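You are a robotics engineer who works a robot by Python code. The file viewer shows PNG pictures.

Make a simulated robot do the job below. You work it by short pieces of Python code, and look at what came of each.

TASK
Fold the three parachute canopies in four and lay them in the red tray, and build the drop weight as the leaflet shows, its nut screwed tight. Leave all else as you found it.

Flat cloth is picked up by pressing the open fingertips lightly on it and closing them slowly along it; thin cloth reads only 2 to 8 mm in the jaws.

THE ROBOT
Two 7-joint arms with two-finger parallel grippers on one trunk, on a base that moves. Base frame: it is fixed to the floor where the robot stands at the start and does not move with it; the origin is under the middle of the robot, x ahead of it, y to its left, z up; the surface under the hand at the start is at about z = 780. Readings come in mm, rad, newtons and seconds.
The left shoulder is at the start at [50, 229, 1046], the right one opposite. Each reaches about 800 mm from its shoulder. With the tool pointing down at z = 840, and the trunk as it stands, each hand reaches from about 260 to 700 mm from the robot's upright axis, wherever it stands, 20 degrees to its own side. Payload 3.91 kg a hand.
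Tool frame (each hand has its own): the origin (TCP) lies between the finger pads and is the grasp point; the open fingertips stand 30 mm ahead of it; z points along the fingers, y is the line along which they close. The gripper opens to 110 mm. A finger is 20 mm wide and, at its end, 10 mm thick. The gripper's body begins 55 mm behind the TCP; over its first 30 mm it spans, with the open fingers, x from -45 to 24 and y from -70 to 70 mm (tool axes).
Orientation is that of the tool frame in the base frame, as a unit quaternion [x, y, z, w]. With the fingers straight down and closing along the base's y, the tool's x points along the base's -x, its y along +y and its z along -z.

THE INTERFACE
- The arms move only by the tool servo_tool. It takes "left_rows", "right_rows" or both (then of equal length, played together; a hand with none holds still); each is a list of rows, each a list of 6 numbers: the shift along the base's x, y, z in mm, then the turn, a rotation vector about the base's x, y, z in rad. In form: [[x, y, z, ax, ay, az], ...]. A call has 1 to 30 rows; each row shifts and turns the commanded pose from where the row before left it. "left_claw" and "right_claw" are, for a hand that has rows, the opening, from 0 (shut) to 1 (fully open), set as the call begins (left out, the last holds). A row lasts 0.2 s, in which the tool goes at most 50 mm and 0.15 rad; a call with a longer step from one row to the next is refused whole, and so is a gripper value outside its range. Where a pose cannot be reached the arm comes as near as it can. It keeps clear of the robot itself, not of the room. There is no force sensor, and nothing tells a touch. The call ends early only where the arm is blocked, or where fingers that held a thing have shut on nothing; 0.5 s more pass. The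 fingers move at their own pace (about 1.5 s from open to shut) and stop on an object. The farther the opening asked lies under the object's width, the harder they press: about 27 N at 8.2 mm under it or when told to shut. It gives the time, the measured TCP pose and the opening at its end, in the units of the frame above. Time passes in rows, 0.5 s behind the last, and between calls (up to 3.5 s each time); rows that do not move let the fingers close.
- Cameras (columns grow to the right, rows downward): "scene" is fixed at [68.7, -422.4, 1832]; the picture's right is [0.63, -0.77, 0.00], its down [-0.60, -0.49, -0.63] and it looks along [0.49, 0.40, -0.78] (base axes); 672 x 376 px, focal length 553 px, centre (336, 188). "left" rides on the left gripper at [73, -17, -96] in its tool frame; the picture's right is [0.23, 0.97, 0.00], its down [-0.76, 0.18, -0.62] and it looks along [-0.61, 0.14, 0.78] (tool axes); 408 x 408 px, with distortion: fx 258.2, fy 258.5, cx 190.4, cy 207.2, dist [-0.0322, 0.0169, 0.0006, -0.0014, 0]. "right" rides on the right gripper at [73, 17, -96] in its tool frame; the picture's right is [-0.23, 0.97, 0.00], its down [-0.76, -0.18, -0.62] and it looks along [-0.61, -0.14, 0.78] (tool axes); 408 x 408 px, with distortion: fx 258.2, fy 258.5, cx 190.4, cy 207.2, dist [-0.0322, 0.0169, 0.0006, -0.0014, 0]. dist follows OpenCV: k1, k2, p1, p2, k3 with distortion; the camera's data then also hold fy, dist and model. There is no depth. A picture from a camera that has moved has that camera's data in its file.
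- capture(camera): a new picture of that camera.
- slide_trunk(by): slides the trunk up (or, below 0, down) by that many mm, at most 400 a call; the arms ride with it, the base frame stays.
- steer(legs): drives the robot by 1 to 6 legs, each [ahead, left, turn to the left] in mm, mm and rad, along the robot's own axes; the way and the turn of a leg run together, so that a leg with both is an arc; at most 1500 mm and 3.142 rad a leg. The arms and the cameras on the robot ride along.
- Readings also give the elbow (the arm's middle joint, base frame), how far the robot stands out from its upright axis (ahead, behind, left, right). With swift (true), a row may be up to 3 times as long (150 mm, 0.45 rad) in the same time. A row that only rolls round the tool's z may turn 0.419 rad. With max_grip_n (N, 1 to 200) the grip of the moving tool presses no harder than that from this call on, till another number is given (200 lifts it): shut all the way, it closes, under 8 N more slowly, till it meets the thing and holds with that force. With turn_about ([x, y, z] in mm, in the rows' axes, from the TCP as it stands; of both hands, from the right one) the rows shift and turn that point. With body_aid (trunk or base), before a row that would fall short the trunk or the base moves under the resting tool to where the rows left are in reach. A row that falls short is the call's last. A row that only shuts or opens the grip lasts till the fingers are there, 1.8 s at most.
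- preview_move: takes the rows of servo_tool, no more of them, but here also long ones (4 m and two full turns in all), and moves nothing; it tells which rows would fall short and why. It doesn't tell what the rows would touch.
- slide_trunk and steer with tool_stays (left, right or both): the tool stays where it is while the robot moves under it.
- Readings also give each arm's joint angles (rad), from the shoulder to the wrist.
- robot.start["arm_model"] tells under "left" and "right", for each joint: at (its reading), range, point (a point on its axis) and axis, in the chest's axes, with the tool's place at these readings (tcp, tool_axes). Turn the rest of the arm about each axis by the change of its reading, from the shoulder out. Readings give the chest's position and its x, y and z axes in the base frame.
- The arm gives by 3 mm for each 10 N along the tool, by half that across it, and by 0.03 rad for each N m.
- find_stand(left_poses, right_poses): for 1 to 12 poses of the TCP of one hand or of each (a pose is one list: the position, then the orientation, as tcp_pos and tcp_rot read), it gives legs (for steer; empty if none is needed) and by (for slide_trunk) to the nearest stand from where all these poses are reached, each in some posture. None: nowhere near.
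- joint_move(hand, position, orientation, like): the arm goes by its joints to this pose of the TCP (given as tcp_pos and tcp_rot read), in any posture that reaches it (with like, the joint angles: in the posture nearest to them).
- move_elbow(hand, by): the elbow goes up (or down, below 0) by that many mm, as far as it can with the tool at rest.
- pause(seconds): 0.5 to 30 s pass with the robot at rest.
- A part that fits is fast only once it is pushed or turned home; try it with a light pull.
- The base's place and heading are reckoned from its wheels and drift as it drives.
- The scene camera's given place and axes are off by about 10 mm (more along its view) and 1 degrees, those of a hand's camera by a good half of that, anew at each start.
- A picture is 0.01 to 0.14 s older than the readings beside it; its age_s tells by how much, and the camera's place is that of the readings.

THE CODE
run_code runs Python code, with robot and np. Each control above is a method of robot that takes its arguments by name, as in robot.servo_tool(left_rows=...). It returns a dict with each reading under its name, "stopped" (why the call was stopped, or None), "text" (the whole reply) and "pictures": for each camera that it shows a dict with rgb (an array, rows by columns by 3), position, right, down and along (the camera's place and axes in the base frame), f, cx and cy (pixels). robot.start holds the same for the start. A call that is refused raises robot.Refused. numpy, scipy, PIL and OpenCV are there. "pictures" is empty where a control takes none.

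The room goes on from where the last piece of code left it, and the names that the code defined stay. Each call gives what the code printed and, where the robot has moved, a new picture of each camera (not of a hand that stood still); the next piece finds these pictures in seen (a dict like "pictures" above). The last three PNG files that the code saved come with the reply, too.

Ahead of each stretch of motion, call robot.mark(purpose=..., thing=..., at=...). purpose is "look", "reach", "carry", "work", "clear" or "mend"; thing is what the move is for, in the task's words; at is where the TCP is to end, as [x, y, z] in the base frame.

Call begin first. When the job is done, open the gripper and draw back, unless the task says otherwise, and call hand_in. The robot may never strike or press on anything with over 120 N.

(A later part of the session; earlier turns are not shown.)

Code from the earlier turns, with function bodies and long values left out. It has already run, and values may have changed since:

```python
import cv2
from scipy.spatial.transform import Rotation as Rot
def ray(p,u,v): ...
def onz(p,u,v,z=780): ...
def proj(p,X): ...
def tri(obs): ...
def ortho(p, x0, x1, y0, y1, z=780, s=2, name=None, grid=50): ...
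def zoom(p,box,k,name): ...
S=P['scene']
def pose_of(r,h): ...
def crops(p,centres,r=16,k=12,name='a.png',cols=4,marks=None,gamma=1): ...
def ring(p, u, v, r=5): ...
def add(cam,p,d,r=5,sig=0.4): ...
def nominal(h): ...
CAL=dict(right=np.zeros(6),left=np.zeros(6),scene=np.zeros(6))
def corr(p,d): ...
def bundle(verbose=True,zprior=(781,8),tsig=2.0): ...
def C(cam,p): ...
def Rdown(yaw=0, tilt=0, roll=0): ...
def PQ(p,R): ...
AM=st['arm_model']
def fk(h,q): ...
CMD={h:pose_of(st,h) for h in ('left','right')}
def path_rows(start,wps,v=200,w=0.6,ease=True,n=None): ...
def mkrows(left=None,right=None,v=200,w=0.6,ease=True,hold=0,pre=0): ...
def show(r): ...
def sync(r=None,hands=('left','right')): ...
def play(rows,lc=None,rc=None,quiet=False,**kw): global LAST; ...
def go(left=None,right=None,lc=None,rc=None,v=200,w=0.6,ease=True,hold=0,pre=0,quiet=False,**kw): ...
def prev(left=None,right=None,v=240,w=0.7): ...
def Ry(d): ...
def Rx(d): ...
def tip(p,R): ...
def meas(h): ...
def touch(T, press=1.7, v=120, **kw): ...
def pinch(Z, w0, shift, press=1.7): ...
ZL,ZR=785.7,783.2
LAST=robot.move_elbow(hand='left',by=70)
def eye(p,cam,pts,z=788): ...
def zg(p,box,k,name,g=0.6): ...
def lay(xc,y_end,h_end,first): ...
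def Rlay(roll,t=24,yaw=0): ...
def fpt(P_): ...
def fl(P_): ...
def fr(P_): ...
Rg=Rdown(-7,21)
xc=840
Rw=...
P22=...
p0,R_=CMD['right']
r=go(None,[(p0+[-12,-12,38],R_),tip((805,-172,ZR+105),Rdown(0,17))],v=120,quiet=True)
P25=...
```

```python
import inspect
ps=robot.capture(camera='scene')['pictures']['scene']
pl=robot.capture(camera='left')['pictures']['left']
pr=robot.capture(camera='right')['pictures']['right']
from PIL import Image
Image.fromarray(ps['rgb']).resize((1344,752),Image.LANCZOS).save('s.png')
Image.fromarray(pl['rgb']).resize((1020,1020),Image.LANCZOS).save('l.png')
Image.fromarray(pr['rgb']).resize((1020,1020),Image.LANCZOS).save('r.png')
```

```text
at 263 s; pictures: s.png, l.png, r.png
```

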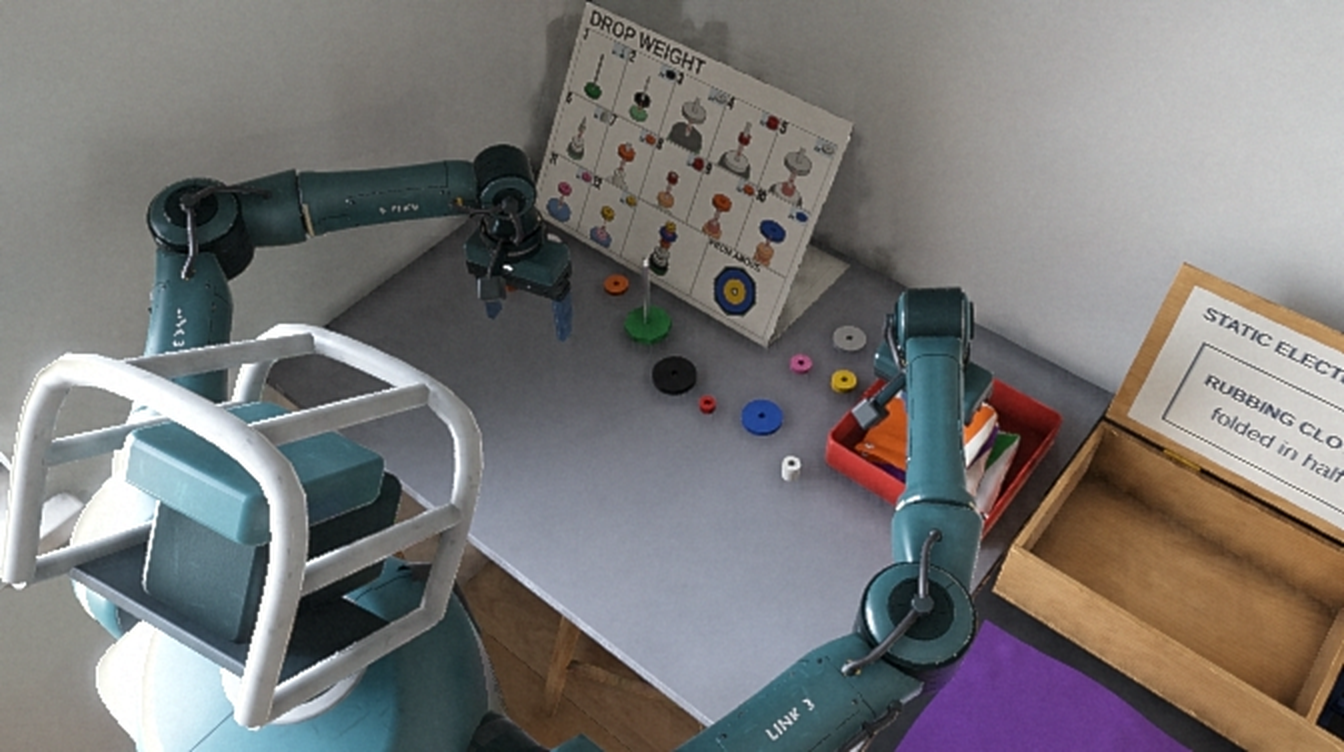

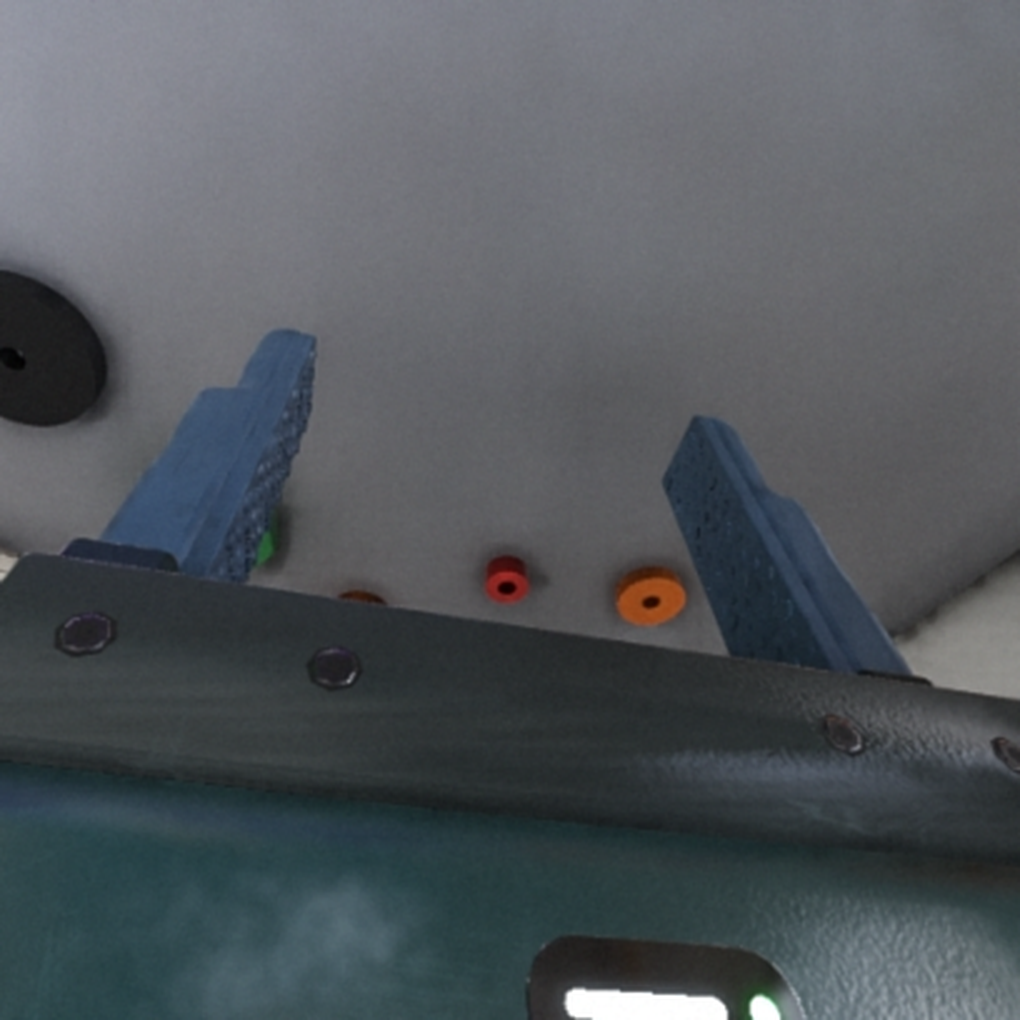

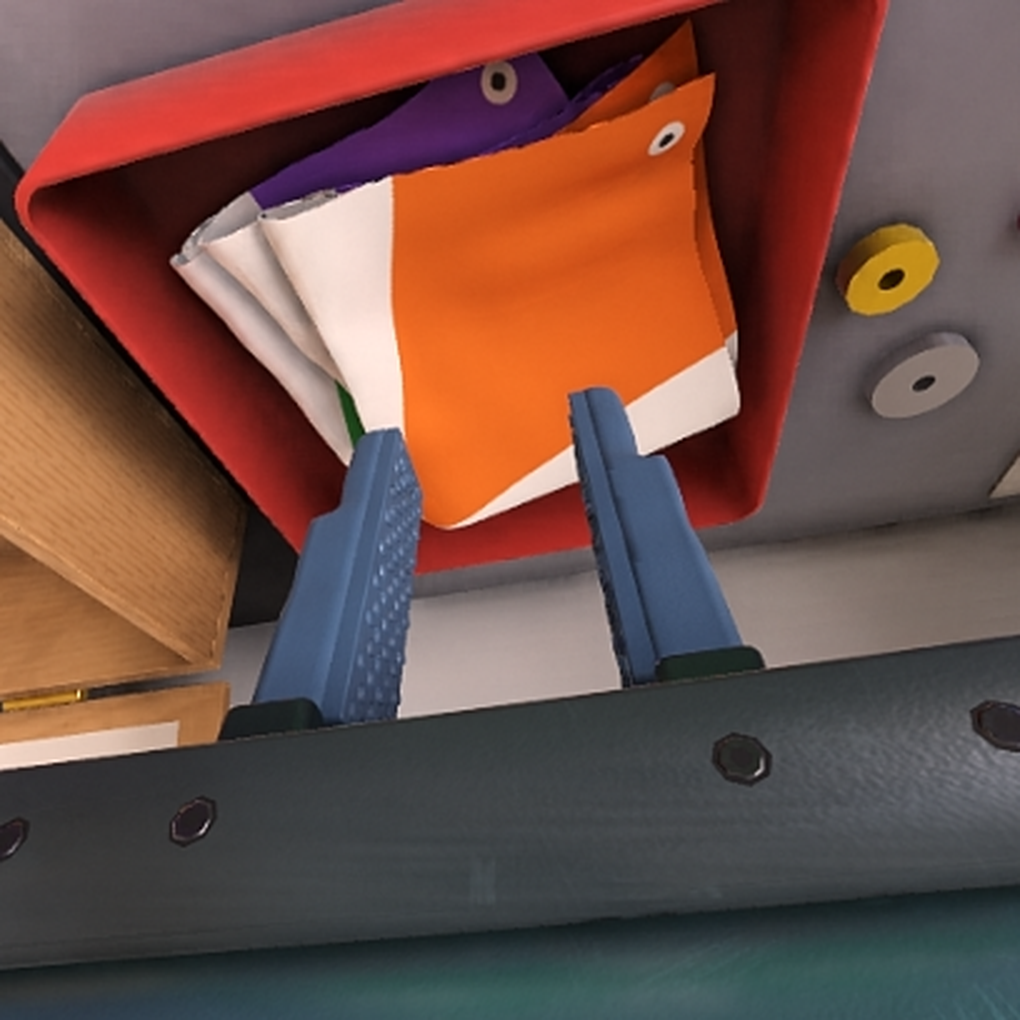

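```python
print(CAL)
zoom(S,(255,0,435,180),7,'a.png')
zoom(S,(245,115,445,250),7,'b.png')
```

```text
{'right': array([-3.8, -1.8,  2.1,  0. ,  0. , -0. ]), 'left': array([-5.4,  3.9, -0.9, -0. , -0. ,  0. ]), 'scene': array([ -0.3,  -2.2, -15.9,   0. ,  -0. ,   0. ])}
at 263 s; pictures: a.png, b.png
```

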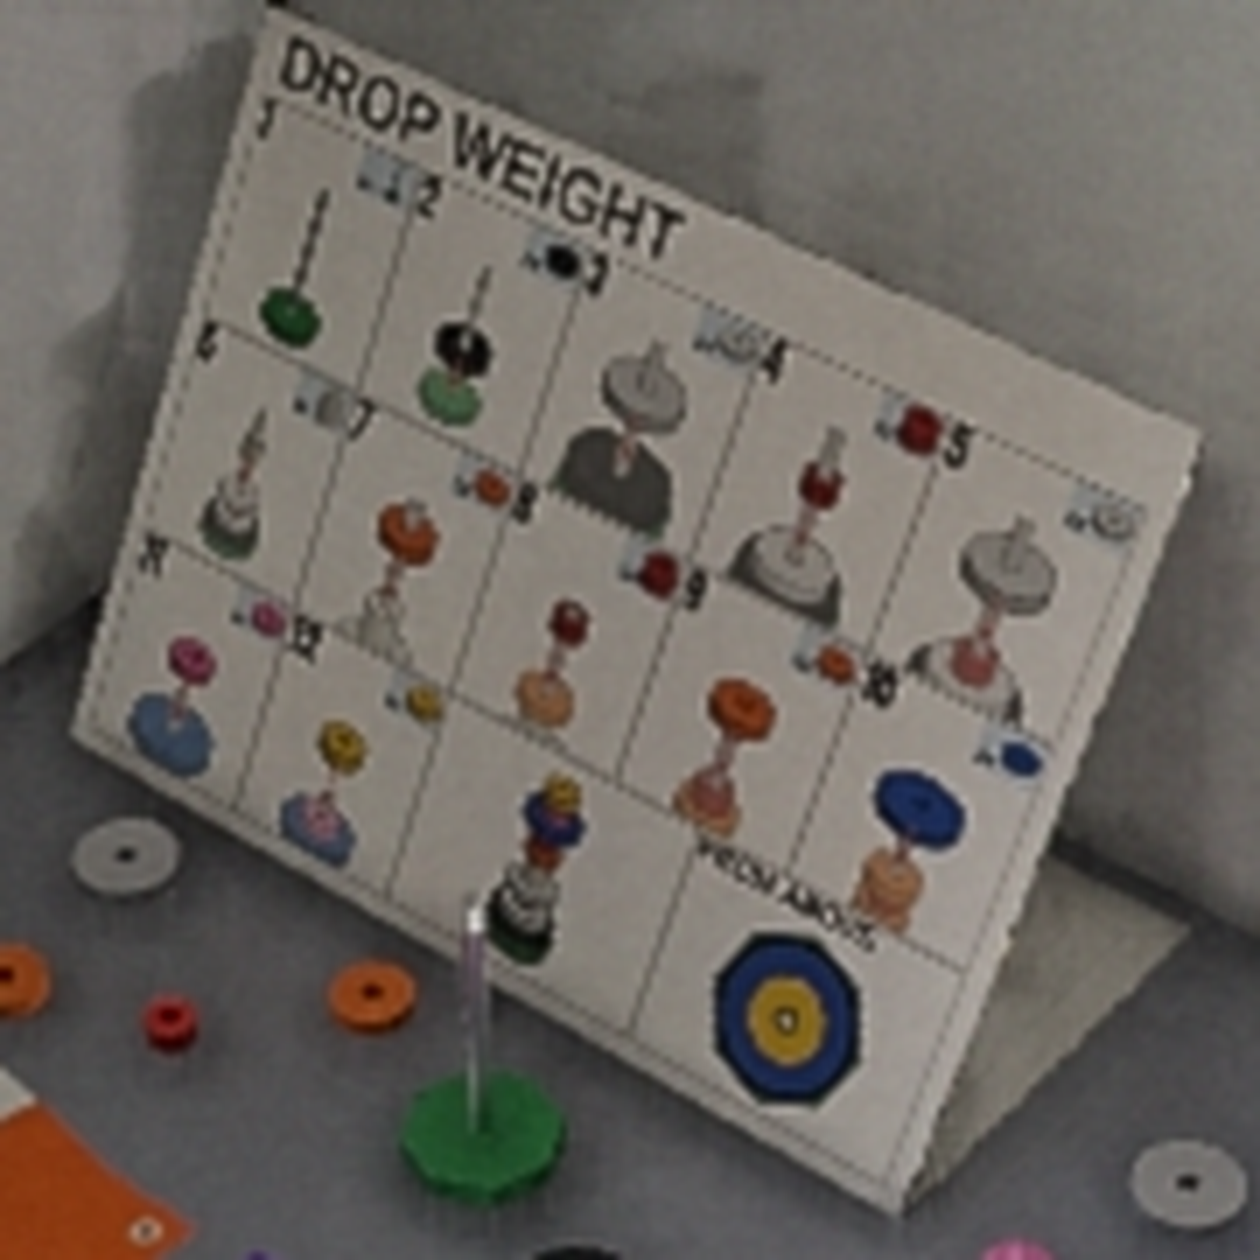

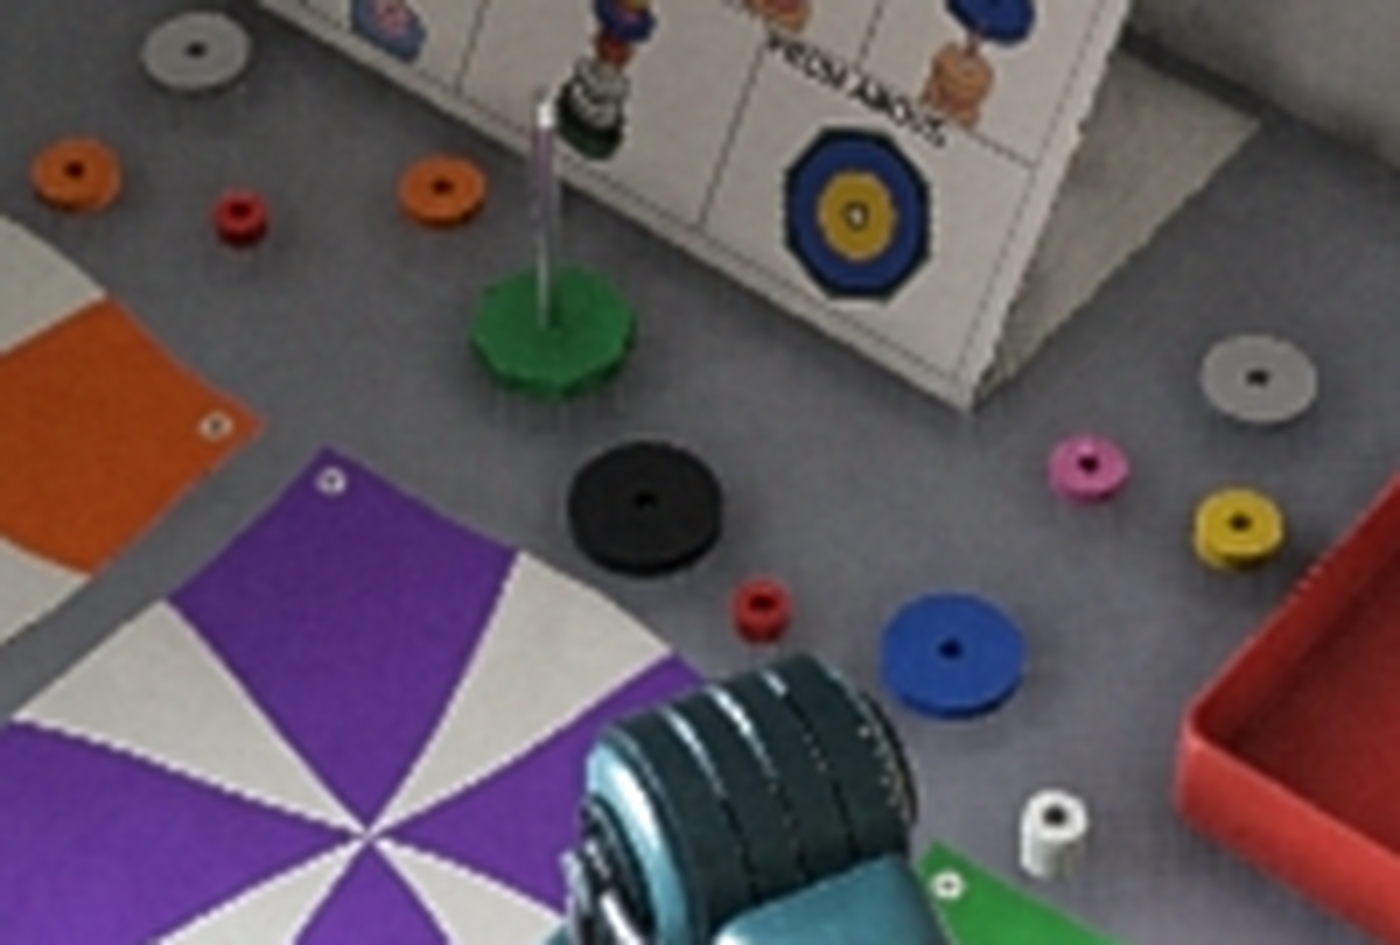

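```python
print(LAST['text'])
print(robot.start['text'][:1500])
print({h:np.round(AM[h]['range'],2).tolist() for h in AM if h in('left','right')})
print(np.round(AM['left']['point']),np.round(AM['left']['axis'],2),AM['left']['at'])
zg(ps,(0,140,330,376),4,'a.png',0.8)
zg(S,(0,140,330,376),4,'b.png',0.8)
```

```text
time: 262.7
left_tcp_pos: [640.2, 285.5, 906.2]
left_tcp_rot: [-0.133, 0.991, -0.001, 0.0]
left_gripper_width: 84.7
left_joint angles: [1.916, 0.838, -1.923, 1.522, -1.337, 1.492, -2.243]
left_elbow: [387.2, 447.1, 1114.8]
right_tcp_pos: [797.0, -170.3, 917.5]
right_tcp_rot: [0.002, 0.989, -0.003, 0.147]
right_gripper_width: 35.9
right_joint angles: [1.639, 0.326, -1.51, 0.876, -1.735, 1.428, -2.58]
right_elbow: [478.1, -309.0, 1067.9]
right joints allow a turn about the tool's z of: [5.585, -0.349]
trunk travel left (down, up): [-266.0, 237.0]
robot x, y, heading: [130.1, -3.9, 0.001]
stands out: [690.0, 300.0, 520.0, 370.0]
chest position: [127.3, -1.2, 1046.3]
chest axes: [[1.0, 0.0026, 0.0], [-0.0026, 1.0, -0.0001], [0.0, 0.0001, 1.0]]
time: 0.0
left_tcp_pos: [343.7, 237.1, 1016.1]
left_tcp_rot: [-0.001, 1.0, 0.004, 0.0]
left_gripper_width: 110.0
left_joint angles: [2.279, 1.038, -1.815, 2.115, -1.08, 1.716, -2.073]
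left_elbow: [185.0, 485.9, 1155.0]
right_tcp_pos: [470.5, -114.0, 940.0]
right_tcp_rot: [0.001, 1.0, -0.002, 0.004]
right_gripper_width: 110.0
right_joint angles: [1.728, 0.545, -1.517, 1.653, -1.433, 1.695, -2.021]
right_elbow: [321.9, -373.1, 1090.0]
trunk travel left (down, up): [-266.0, 237.0]
robot x, y, heading: [-1.3, 0.4, -0.002]
stands out: [510.0, 300.0, 550.0, 440.0]
chest position: [-0.1, 0.2, 1045.9]
chest axes: [[1.0, 0.0, 0.0], [0.0, 1.0, 0.0], [0.0, 0.0, 1.0]]
{'left': [[-1.15, 2.97], [-0.4, 2.57], [-2.57, 2.57], [0.03, 2.51], [-2.86, 2.86], [-2.01, 2.01], [-3.0, 3.0]], 'right': [[-1.15, 2.97], [-0.4, 2.57], [-2.57, 2.57], [0.03, 2.51], [-2.86, 2.86], [-2.01, 2.01], [-3.0, 3.0]]}
[[ 50. 165.   0.]
 [ 50. 229.   0.]
 [ 86. 309.  31.]
 [185. 486. 109.]
 [246. 413. 132.]
 [344. 236. 160.]
 [344. 236. 105.]] [[ 0.  -1.   0. ]
 [-0.7  0.   0.8]
 [-0.4 -0.9 -0.3]
 [ 0.5  0.1 -0.9]
 [-0.5  0.9 -0.1]
 [ 0.9  0.5  0. ]
 [-0.  -0.   1. ]] [2.27905, 1.03934, -1.81444, 2.11482, -1.08088, 1.71531, -2.07397]
at 263 s; pictures: a.png, b.png
```

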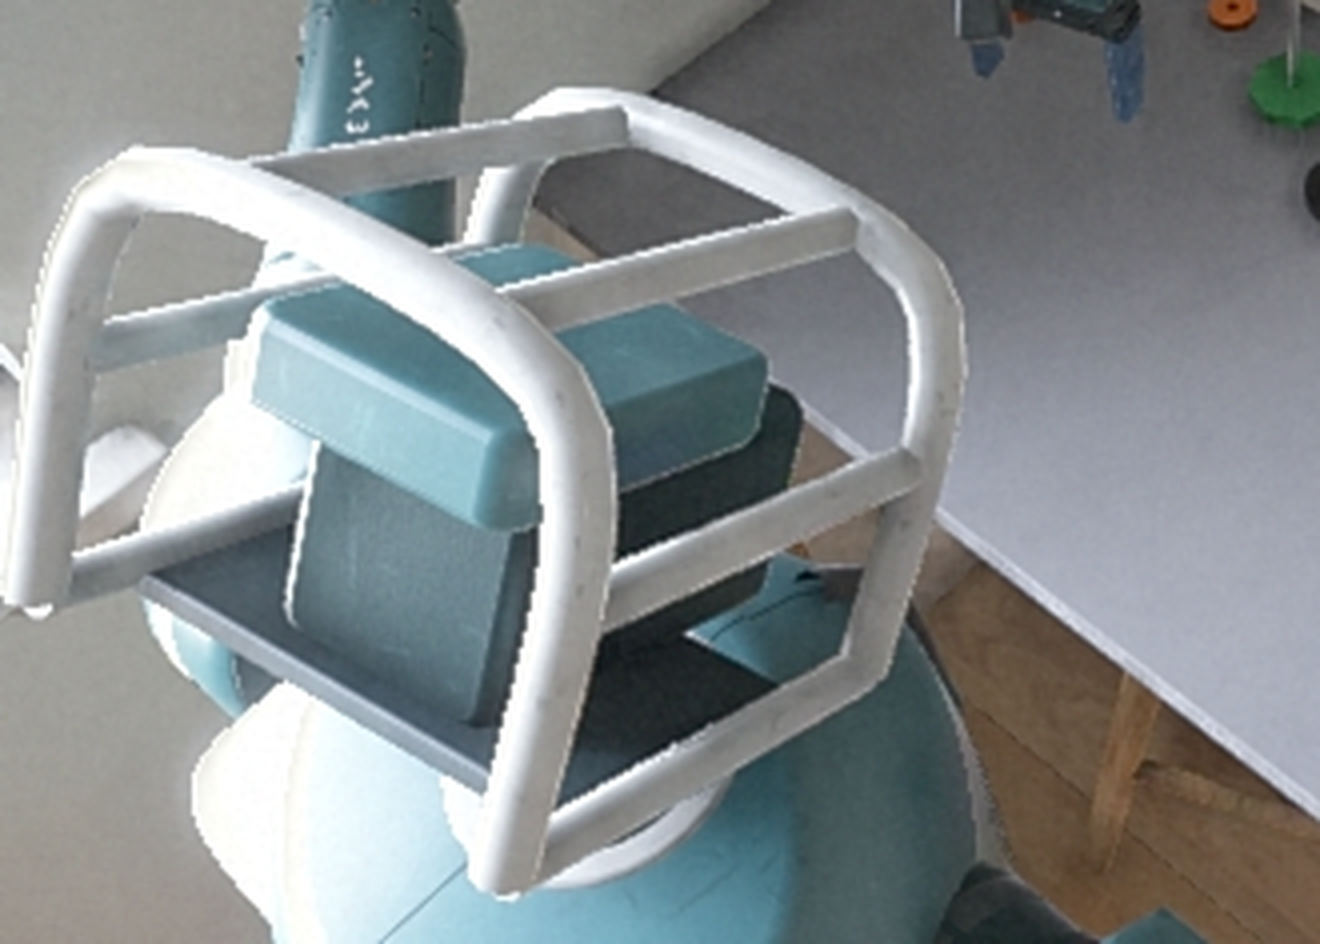

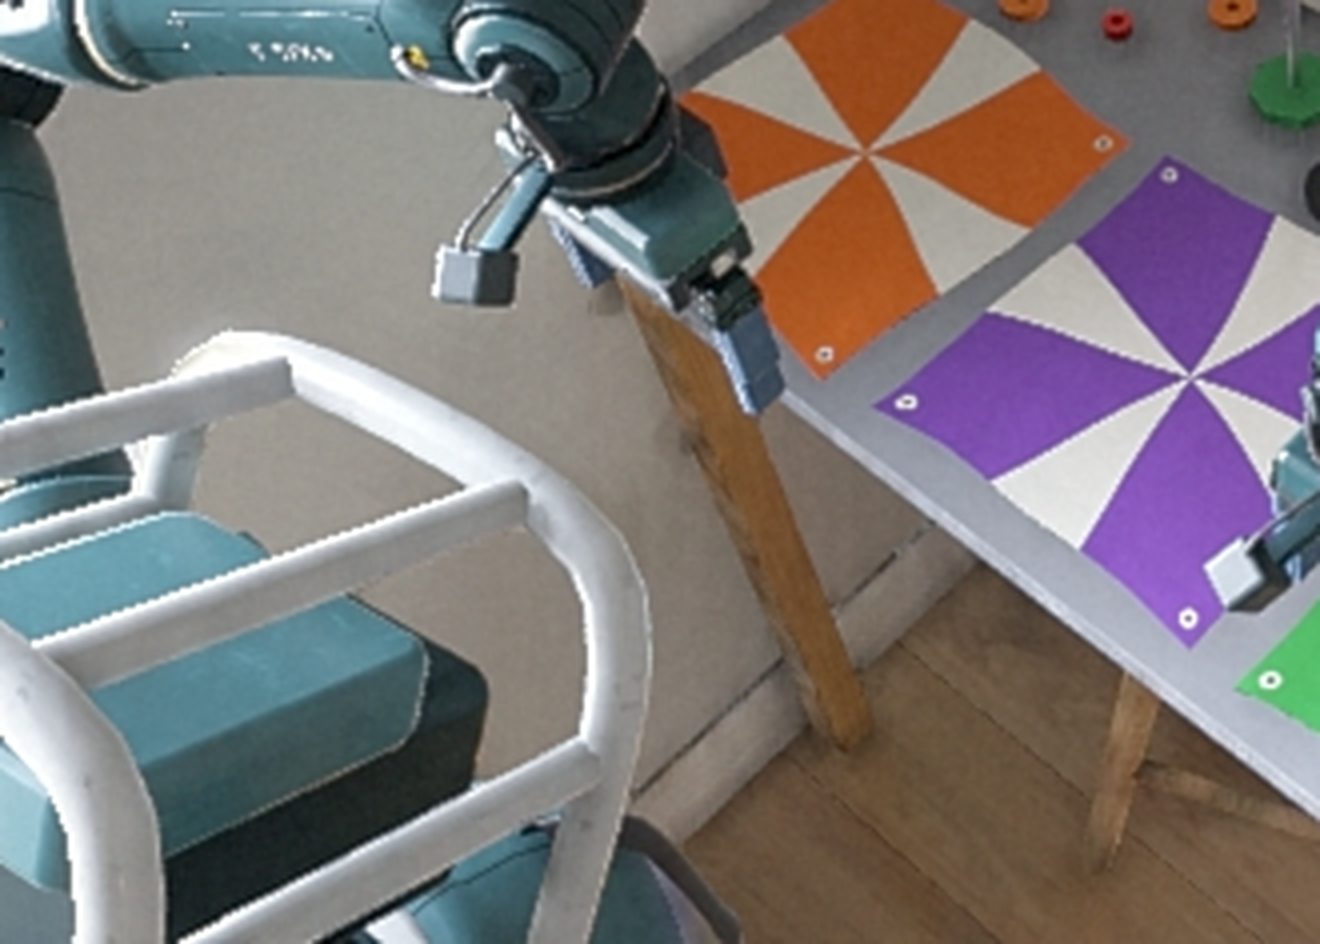

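```python
from scipy.ndimage import map_coordinates, gaussian_filter
from scipy.optimize import least_squares
def basis(n):
    n=np.array(n,float);n/=np.linalg.norm(n);a=np.cross([0,1,0],n);a/=np.linalg.norm(a);return a,np.cross(n,a),n
def ringpts(p,c,R,t,rh,n=(0,0,1),N=72,parts=('top','bot','hole')):
    # c: centre of TOP face
    a,b,n=basis(n);th=np.arange(N)*2*np.pi/N;e=np.outer(np.cos(th),a)+np.outer(np.sin(th),b);c=np.array(c,float)
    out={}
    if 'top' in parts: out['top']=(c+R*e,e)
    if 'hole' in parts: out['hole']=((c+rh*e)[::2],e[::2])
    if 'bot' in parts: out['bot']=(c-t*n+R*e,e)
    return out
def edge_search(img,uv,nrm,L=2.0,sig=0.5):
    s=np.arange(-L-1,L+1.01,0.1);res=[]
    tg=np.stack([-nrm[:,1],nrm[:,0]],1)
    prof=0
    for dt in (-0.7,0,0.7):
        P_=uv[:,None,:]+s[None,:,None]*nrm[:,None,:]+dt*tg[:,None,:]
        prof=prof+np.stack([map_coordinates(img[...,k],[P_[...,1],P_[...,0]],order=3,mode='nearest') for k in range(3)],-1)/3
    g=np.linalg.norm(prof[:,10:]-prof[:,:-10],axis=-1);sc=s[5:-5]
    g=g*np.exp(-0.5*(sc/(1.5*L))**2)
    i=g.argmax(1);ok=(i>2)&(i<len(sc)-3)
    return sc[i],g.max(1),ok
def fitring(p,c,R,t,rh,free='xyRth',n=(0,0,1),parts=('top','bot','hole'),mask=None,Ls=(3,2,1.3,1.0),gmin=6,zb=None):
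    img=gaussian_filter(p['rgb'].astype(float),(0.5,0.5,0));x=dict(x=c[0],y=c[1],z=c[2],R=R,t=t,h=rh)
    a_,b_,n_=basis(n)
    def geo(x):
        cc=np.array([x['x'],x['y'],x['z'] if zb is None else zb+x['t']]);return cc,ringpts(p,cc,x['R'],x['t'],x['h'],n,parts=parts)
    for L in Ls:
        cc,G=geo(x);E={}
        for k,(X,e) in G.items():
            uv=proj(p,X);tg=proj(p,X+0.2*np.cross(n_,e))-uv;tg/=np.linalg.norm(tg,axis=1)[:,None];nr=np.stack([tg[:,1],-tg[:,0]],1)
            v=np.array(p['position'])-X;v/=np.linalg.norm(v,axis=1)[:,None];f=(v*e).sum(1)
            sep=np.abs(((proj(p,X+(x['t'] if k=='bot' else -x['t'])*n_)-uv)*nr).sum(1))
            vis=np.ones(len(X),bool)
            if k=='bot': vis=(f>0)&(sep>2*L*0.9)
            if k=='top': vis=(f<=0)|(sep>2*L*0.9)
            vis&=(uv[:,0]>4)&(uv[:,1]>4)&(uv[:,0]<p['rgb'].shape[1]-5)&(uv[:,1]<p['rgb'].shape[0]-5)
            if mask is not None: vis&=mask(uv,X,k)
            d,g,ok=edge_search(img,uv,nr,L);m=vis&ok&(g>gmin);E[k]=(m,uv+d[:,None]*nr,nr)
        def f(v):
            y=dict(x);y.update(zip(free,v));_,G=geo(y)
            return np.concatenate([((proj(p,G[k][0])-q)*nr).sum(1)[m] for k,(m,q,nr) in E.items()]+[0.02*(np.array(v)-[x[k] for k in free])])
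        s=least_squares(f,[x[k] for k in free],loss='cauchy',f_scale=0.3);x.update(zip(free,s.x))
    cc,G=geo(x)
    return dict(c=cc,R=x['R'],t=x['t'],rh=x['h'],rms=float(np.median(np.abs(s.fun))),n={k:int(v[0].sum()) for k,v in E.items()},E=E,G=G)
def tile(p,F,r=None,px=500,gamma=0.8,extra=None,cen=None):
    uv=proj(p,F['c'])[0] if cen is None else np.array(cen)
    if r is None: r=int(np.abs(proj(p,F['G']['top'][0])-uv).max()*1.5+6)
    k=px/(2*r);M=np.array([[k,0,px/2-k*uv[0]],[0,k,px/2-k*uv[1]]])
    a=cv2.warpAffine(np.ascontiguousarray(p['rgb']),M,(px,px),flags=cv2.INTER_CUBIC);a=((a/255.)**gamma*255).astype(np.uint8)
    T=lambda q:tuple(np.round(M@[q[0],q[1],1]).astype(int).tolist())
    if F:
        for key,(X,e) in F['G'].items():
            m,q,_=F['E'][key]
            for w in proj(p,X)[m]: cv2.circle(a,T(w),1,(0,255,255),-1)
            for w in q[m]: cv2.circle(a,T(w),1,(255,255,0),-1)
    if extra is not None:
        for w in proj(p,extra): cv2.circle(a,T(w),1,(255,0,255),-1)
    return a
def sheet(ts,name,cols=3):
    ts=list(ts)
    while len(ts)%cols: ts.append(np.zeros_like(ts[0]))
    Image.fromarray(np.vstack([np.hstack(ts[i:i+cols]) for i in range(0,len(ts),cols)])).save(name)
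def pf(name,F): print(name,'c',F['c'].round(2).tolist(),'D %.2f t %.2f hole %.2f rms %.2f'%(2*F['R'],F['t'],2*F['rh'],F['rms']),F['n'])
cr,cl=C('right',pr),C('left',pl);ts=[]
for name,p,uv,R,t,zb in [('greyA',cr,(369.3,152.8),21.5,5,783.2),('nut',cr,(356.3,111.3),16,12,783.2),('redB',cl,(202.2,234.8),11,12,785.5),('orB',cl,(260.3,240.3),17.5,8,785.5)]:
    F=fitring(p,onz(p,*uv,zb+t),R,t,4.5,zb=zb,Ls=(2,1.5,1,0.8));pf(name,F);ts.append(tile(p,F))
sheet(ts,'a.png',2)
cs=C('scene',ps)
print('stool foot',onz(cs,275,357,0),'rung',[onz(cs,287,333,z).round() for z in (150,250)], 'leg top',[onz(cs,285,310,z).round() for z in (300,400)])
```

```text
greyA c [925.86, 0.31, 791.24] D 40.95 t 8.04 hole 8.45 rms 0.00 {'top': 67, 'hole': 36, 'bot': 22}
nut c [861.15, -33.69, 797.61] D 28.89 t 14.41 hole 8.09 rms 0.06 {'top': 69, 'hole': 36, 'bot': 29}
redB c [754.83, 355.2, 796.26] D 19.35 t 10.76 hole 7.91 rms 0.09 {'top': 68, 'hole': 36, 'bot': 31}
orB c [733.68, 421.29, 793.35] D 31.25 t 7.85 hole 7.91 rms 0.01 {'top': 68, 'hole': 36, 'bot': 30}
stool foot [520.2 253.6   0. ] rung [array([568., 224., 150.]), array([538., 185., 250.])] leg top [array([575., 222., 300.]), array([542., 180., 400.])]
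at 263 s; pictures: a.png
```

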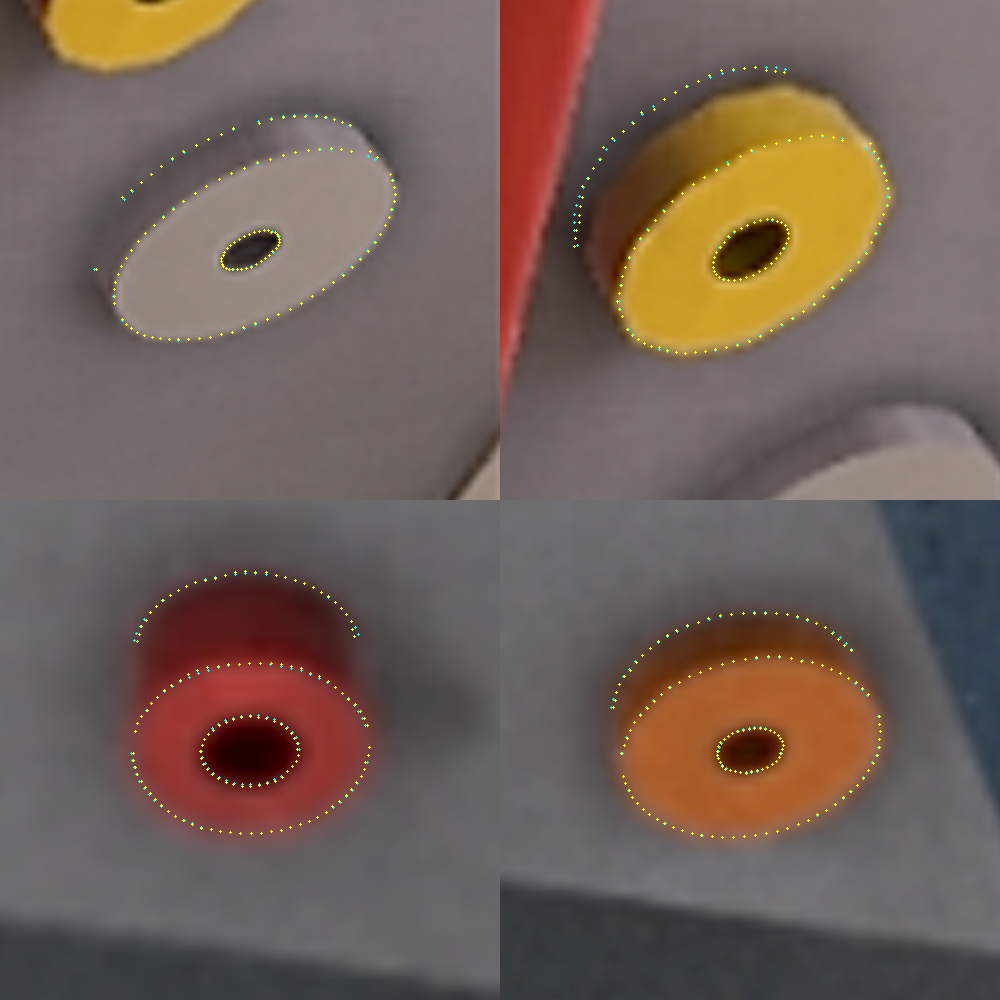

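```python
def edge_search(img,uv,nrm,L=2.0,sig=0.5):
    s=np.arange(-L-1,L+1.01,0.1)
    tg=np.stack([-nrm[:,1],nrm[:,0]],1);prof=0
    for dt in (-0.7,0,0.7):
        P_=uv[:,None,:]+s[None,:,None]*nrm[:,None,:]+dt*tg[:,None,:]
        prof=prof+np.stack([map_coordinates(img[...,k],[P_[...,1],P_[...,0]],order=3,mode='nearest') for k in range(3)],-1)/3
    g=np.linalg.norm(prof[:,10:]-prof[:,:-10],axis=-1);sc=s[5:-5]
    gw=g*np.exp(-0.5*(sc/(4*max(L,1.5)))**2)
    i=gw.argmax(1);ok=(i>1)&(i<len(sc)-2);j=np.clip(i,1,len(sc)-2);r=np.arange(len(i))
    a,b,c=gw[r,j-1],gw[r,j],gw[r,j+1];d=np.clip(0.5*(a-c)/np.minimum(a-2*b+c,-1e-9),-1,1)
    return sc[j]+0.1*d,g[r,j],ok
TH=25
def Rg(phi,th=TH): return Rdown(phi+180,-th)
def over(xy,zb,phi,h=5,th=TH):
    # TCP pose with the fingers' low corner at height zb, the part's axis h ahead of it
    R=Rg(phi,th);d=np.array([np.cos(np.radians(phi)),np.sin(np.radians(phi)),0])
    return (np.array([xy[0],xy[1],zb])-h*d-R@[-10,0,30],R)
cS=C('scene',S)
PARTS={}
for n,(u,v),t in [('black',(645,500),8),('redA',(762,603),11),('blue',(950,649),8),('white',(1056,816),25),('pink',(1088,463),9),('nut',(1240,523),13),('greyA',(1257,377),7),('orA',(442,187),8),('redB',(241,211),11),('orB',(74,170),8),('greyB',(196,49),7),('green',(553,320),10)]:
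    PARTS[n]=onz(cS,245+u/7-.5,115+v/7-.5,782+t)
print({k:v.round().tolist() for k,v in PARTS.items()})
o,d=ray(cS,245+547/7-.5,115+105/7-.5);s_=((PARTS['green'][:2]-o[:2])@d[:2])/(d[:2]@d[:2]);print('rod tip',o+s_*d)
a=onz(cS,255+900/7-.5,1212/7-.5,782);b=onz(cS,255+75/7-.5,738/7-.5,782);c=onz(cS,255+1188/7-.5,930/7-.5,782);print('leaflet',a,b,c)
o,d=ray(cS,255+1197/7-.5,430/7-.5);n_=(b-a)/np.linalg.norm(b-a);print('top right',o+d*((a-o)@n_)/(d@n_))
print('seen by right hand: back corner',onz(cr,990/2.5,497/2.5,783))
sync()
WL=[((690,205,935),Rdown(100,-10)),over(PARTS['black'],925,0)]
WR=[((700,-180,965),Rdown(-60,5)),((540,-200,990),Rdown(-140,-15))]
prev(WL,WR)
```

```text
{'black': [746.0, 146.0, 790.0], 'redA': [732.0, 83.0, 793.0], 'blue': [759.0, 21.0, 790.0], 'white': [713.0, -54.0, 807.0], 'pink': [857.0, 32.0, 791.0], 'nut': [864.0, -28.0, 795.0], 'greyA': [931.0, 8.0, 789.0], 'orA': [819.0, 306.0, 790.0], 'redB': [760.0, 356.0, 793.0], 'orB': [738.0, 424.0, 790.0], 'greyB': [818.0, 434.0, 789.0], 'green': [791.0, 227.0, 792.0]}
rod tip [791.9 225.9 902.1]
leaflet [859.2  85.4 782. ] [860.1 504.2 782. ] [1047.9   83.8  782. ]
top right [1004.1   85.1 1045.8]
seen by right hand: back corner [1043.4   77.8  783. ]
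every row is in reach
at 263 s; pictures: scene
```

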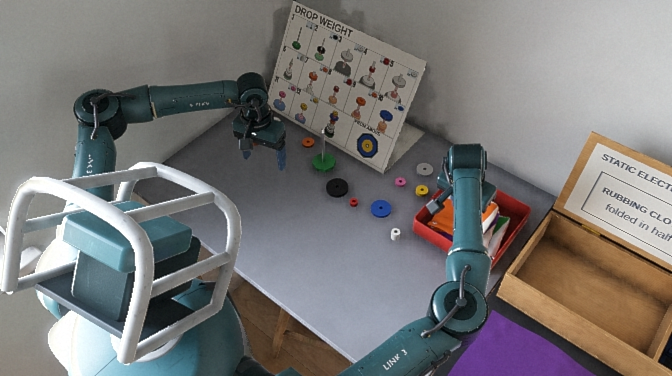

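```python
robot.mark(purpose='reach',thing='black disc of the drop weight',at=WL[-1][0].round().tolist())
go(WL,WR,lc=78,rc=85,v=200,w=0.72)
```

```text
t=267.7 
 L tcp [737.2 146.6 956.5] err [0.3 0.3 0.1] rot 0.004 w 77.5 elbow [ 431.  335. 1189.] q [2.12, 0.4, -2.19, 1.39, -1.33, 1.03, 0.88]
 R tcp [ 539.2 -200.9  989.5] err [-0.8 -0.9 -0.5] rot 0.008 w 85.2 elbow [ 361. -479. 1076.] q [1.7, 1.0, -1.28, 2.06, -1.42, 1.65, 0.4] 
 base [130.1, -3.8, 0.003] out [650.0, 300.0, 410.0, 540.0] chest z 1045.8
at 268 s; pictures: scene, right, left
```

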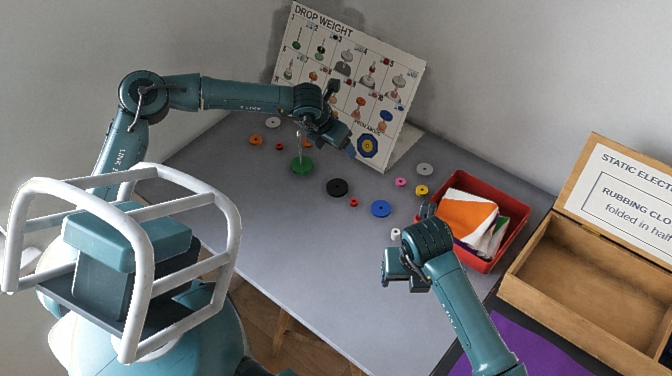

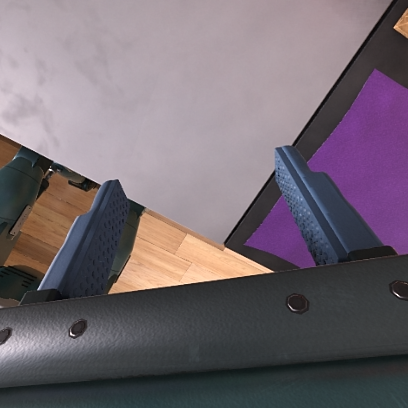

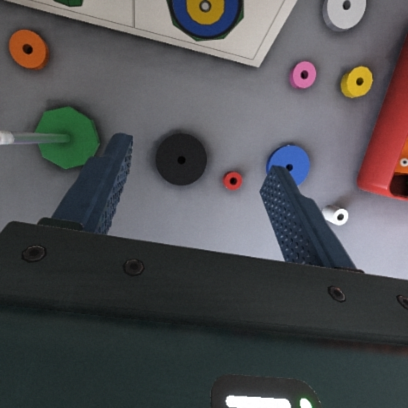

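```python
s1,l1,r1=C('scene',seen['scene']),C('left',seen['left']),C('right',seen['right'])
print('green scene',onz(s1,302,165,792),'hand',onz(l1,67,137,795))
# clearance of the commanded path from the rod's old place
p0=(np.array([640.2,285.5,906.2]),Rdown(15));rows=path_rows(p0,WL,200,0.72,True);p,R=p0;dm=[]
fp=np.array([[x,y,z] for x in(-10,10) for y in(-60,-42,42,60) for z in(30,0,-55)]+[[x,y,z] for x in(-45,24) for y in(-70,0,70) for z in(-55,-85)]+[[78,-17,-90]])
for row in rows:
    p=p+row[:3];R=Rot.from_rotvec(row[3:]).as_matrix()@R;X=p+fp@R.T
    dm.append(np.hypot(np.hypot(X[:,0]-791,X[:,1]-227),np.maximum(X[:,2]-905,0)).min())
print(np.round(dm))
ts=[];H={}
for n,uv,R,t in [('black',(181,160),29,8),('redA',(233,181),10,11),('pink',(304,75),13,8),('nut',(359,81),14.5,12),('orA',(27,48),16,8),('white',(341,216),9,25)]:
    F=fitring(l1,onz(l1,*uv,785+t),R,t,4.1,free='xyRh',zb=785,parts=('top','hole'),Ls=(2,1.5,1,1),gmin=3);pf(n,F);ts.append(tile(l1,F,px=400));H[n]=F['c']
sheet(ts,'a.png')
zg(l1,(0,0,408,260),3,'b.png',0.75)
zoom(s1,(240,100,540,290),5,'c.png')
```

```text
green scene [743.7 259.8 792. ] hand [741.6 265.9 795. ]
[101.  94.  88.  85.  78.  70.  63.  56.  51.  47.  44.  41.  39.  36.
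  34.  34.  35.  36.  39.  42.  46.  48.]
black c [741.08, 147.99, 793.0] D 55.62 t 8.00 hole 8.39 rms 0.06 {'top': 72, 'hole': 36}
redA c [729.72, 87.22, 796.0] D 19.66 t 11.00 hole 7.95 rms 0.07 {'top': 52, 'hole': 36}
pink c [853.36, 37.51, 793.0] D 25.54 t 8.00 hole 8.22 rms 0.05 {'top': 62, 'hole': 36}
nut c [859.86, -23.27, 797.0] D 29.25 t 12.00 hole 7.78 rms 0.08 {'top': 68, 'hole': 36}
orA c [814.81, 309.21, 793.0] D 32.13 t 8.00 hole 8.56 rms 0.07 {'top': 62, 'hole': 36}
white c [714.08, -43.35, 810.0] D 19.40 t 25.00 hole 7.73 rms 0.06 {'top': 64, 'hole': 36}
at 268 s; pictures: a.png, b.png, c.png
```

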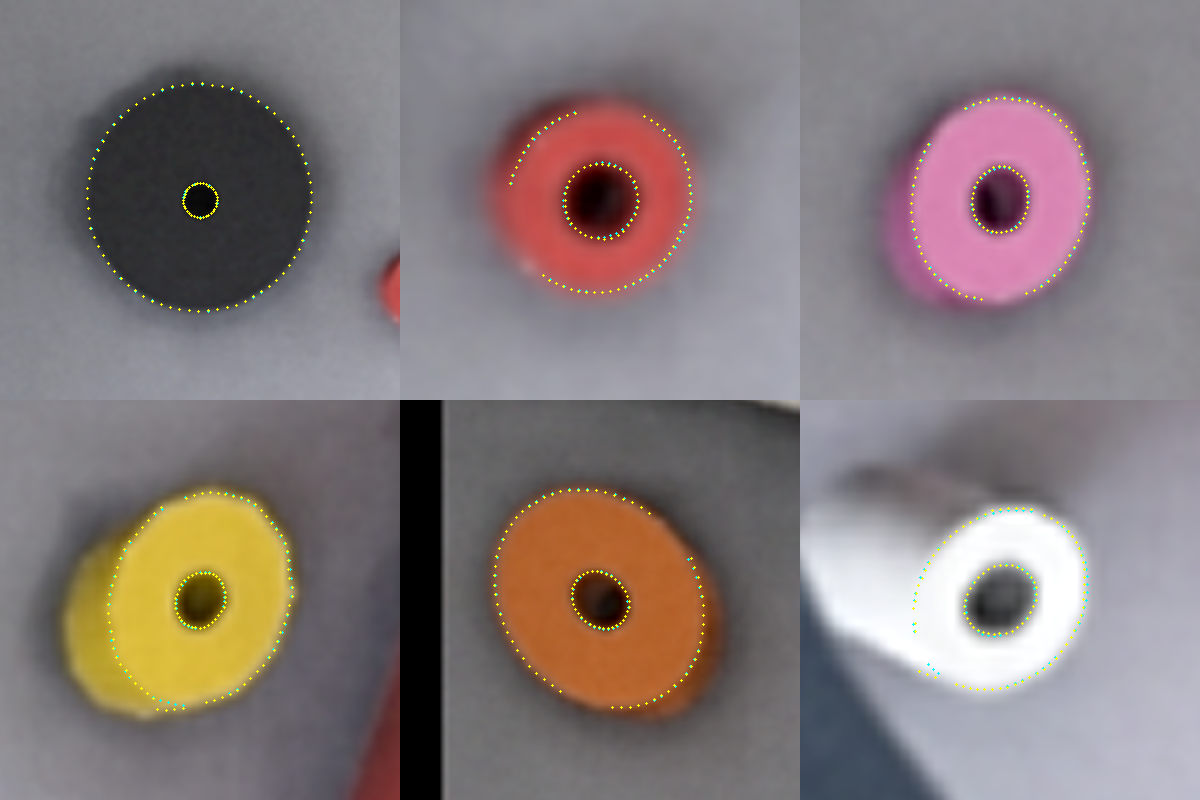

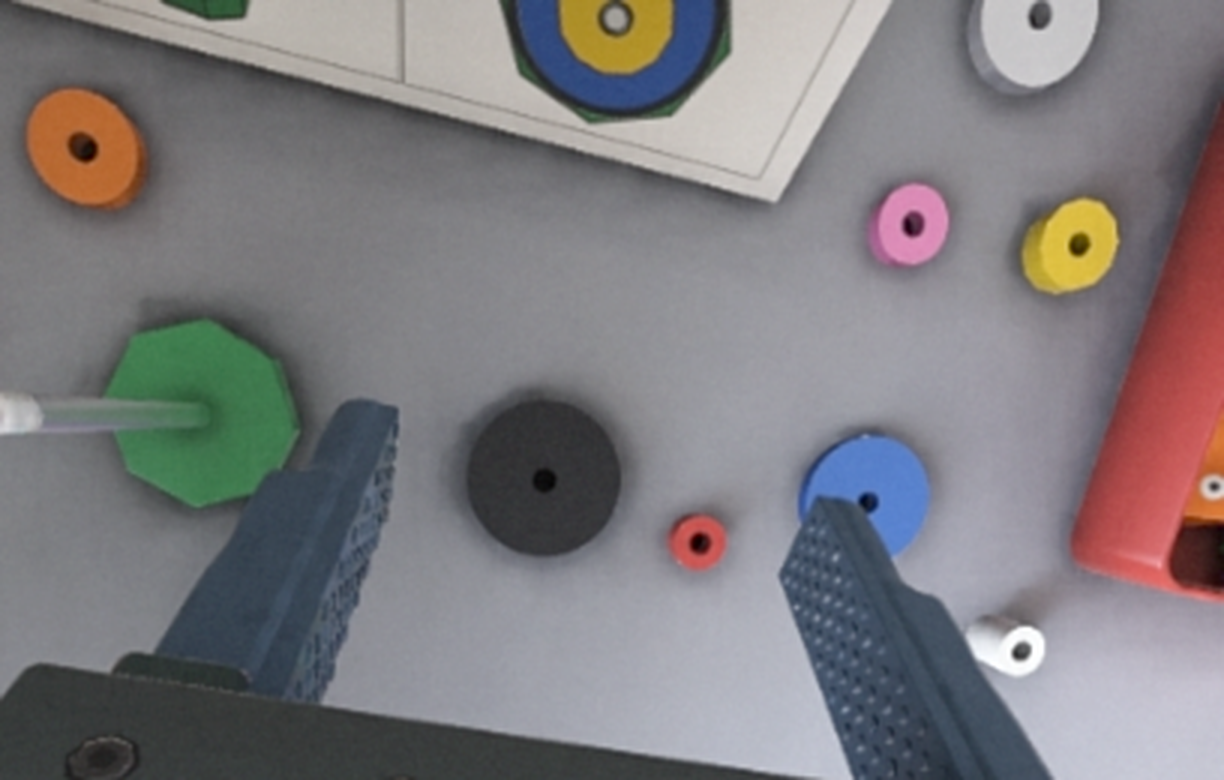

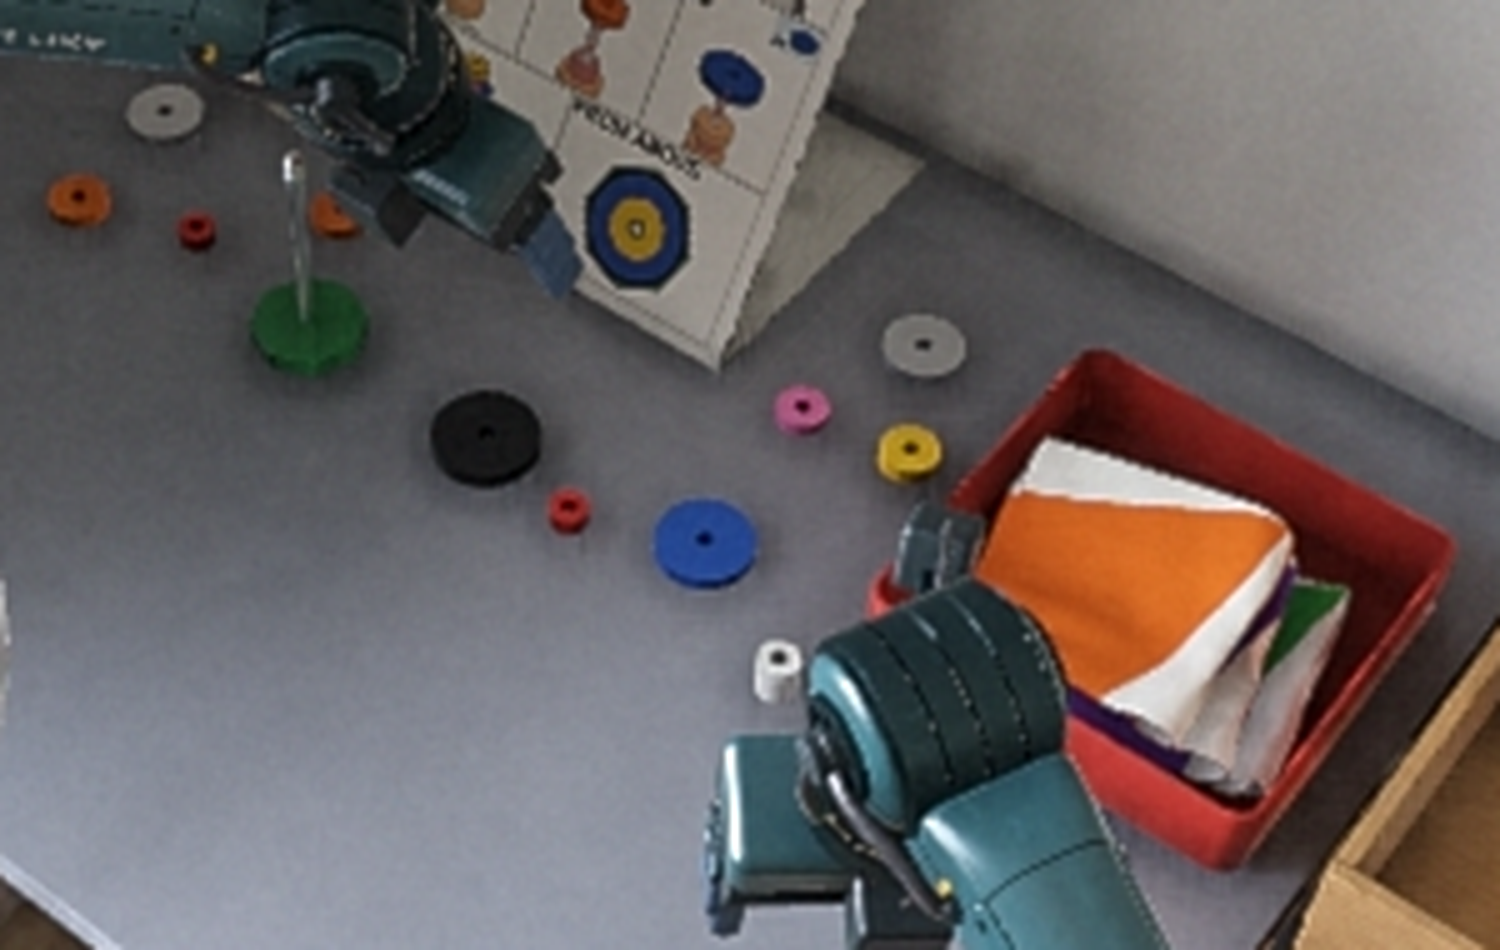

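```python
zg(r1,(0,110,300,330),4,'a.png',0.55)
for n,(u,v) in dict(a=(146,207),b=(137,235),c=(110,285),d=(200,280),e=(270,270),f=(96,184),g=(50,165)).items(): print(n,[onz(r1,u,v,z).round().tolist() for z in (0,250,500,780)])
```

```text
a [[38.0, -171.0, 0.0], [162.0, -173.0, 250.0], [286.0, -175.0, 500.0], [425.0, -177.0, 780.0]]
b [[-121.0, -193.0, 0.0], [39.0, -190.0, 250.0], [200.0, -187.0, 500.0], [379.0, -183.0, 780.0]]
c [[-484.0, -186.0, 0.0], [-241.0, -184.0, 250.0], [2.0, -183.0, 500.0], [274.0, -181.0, 780.0]]
d [[-206.0, -593.0, 0.0], [-26.0, -499.0, 250.0], [153.0, -405.0, 500.0], [355.0, -300.0, 780.0]]
e [[28.0, -873.0, 0.0], [155.0, -715.0, 250.0], [281.0, -557.0, 500.0], [423.0, -381.0, 780.0]]
f [[31.0, 78.0, 0.0], [156.0, 19.0, 250.0], [282.0, -39.0, 500.0], [423.0, -105.0, 780.0]]
g [[14.0, 294.0, 0.0], [144.0, 186.0, 250.0], [273.0, 78.0, 500.0], [418.0, -42.0, 780.0]]
at 268 s; pictures: a.png
```

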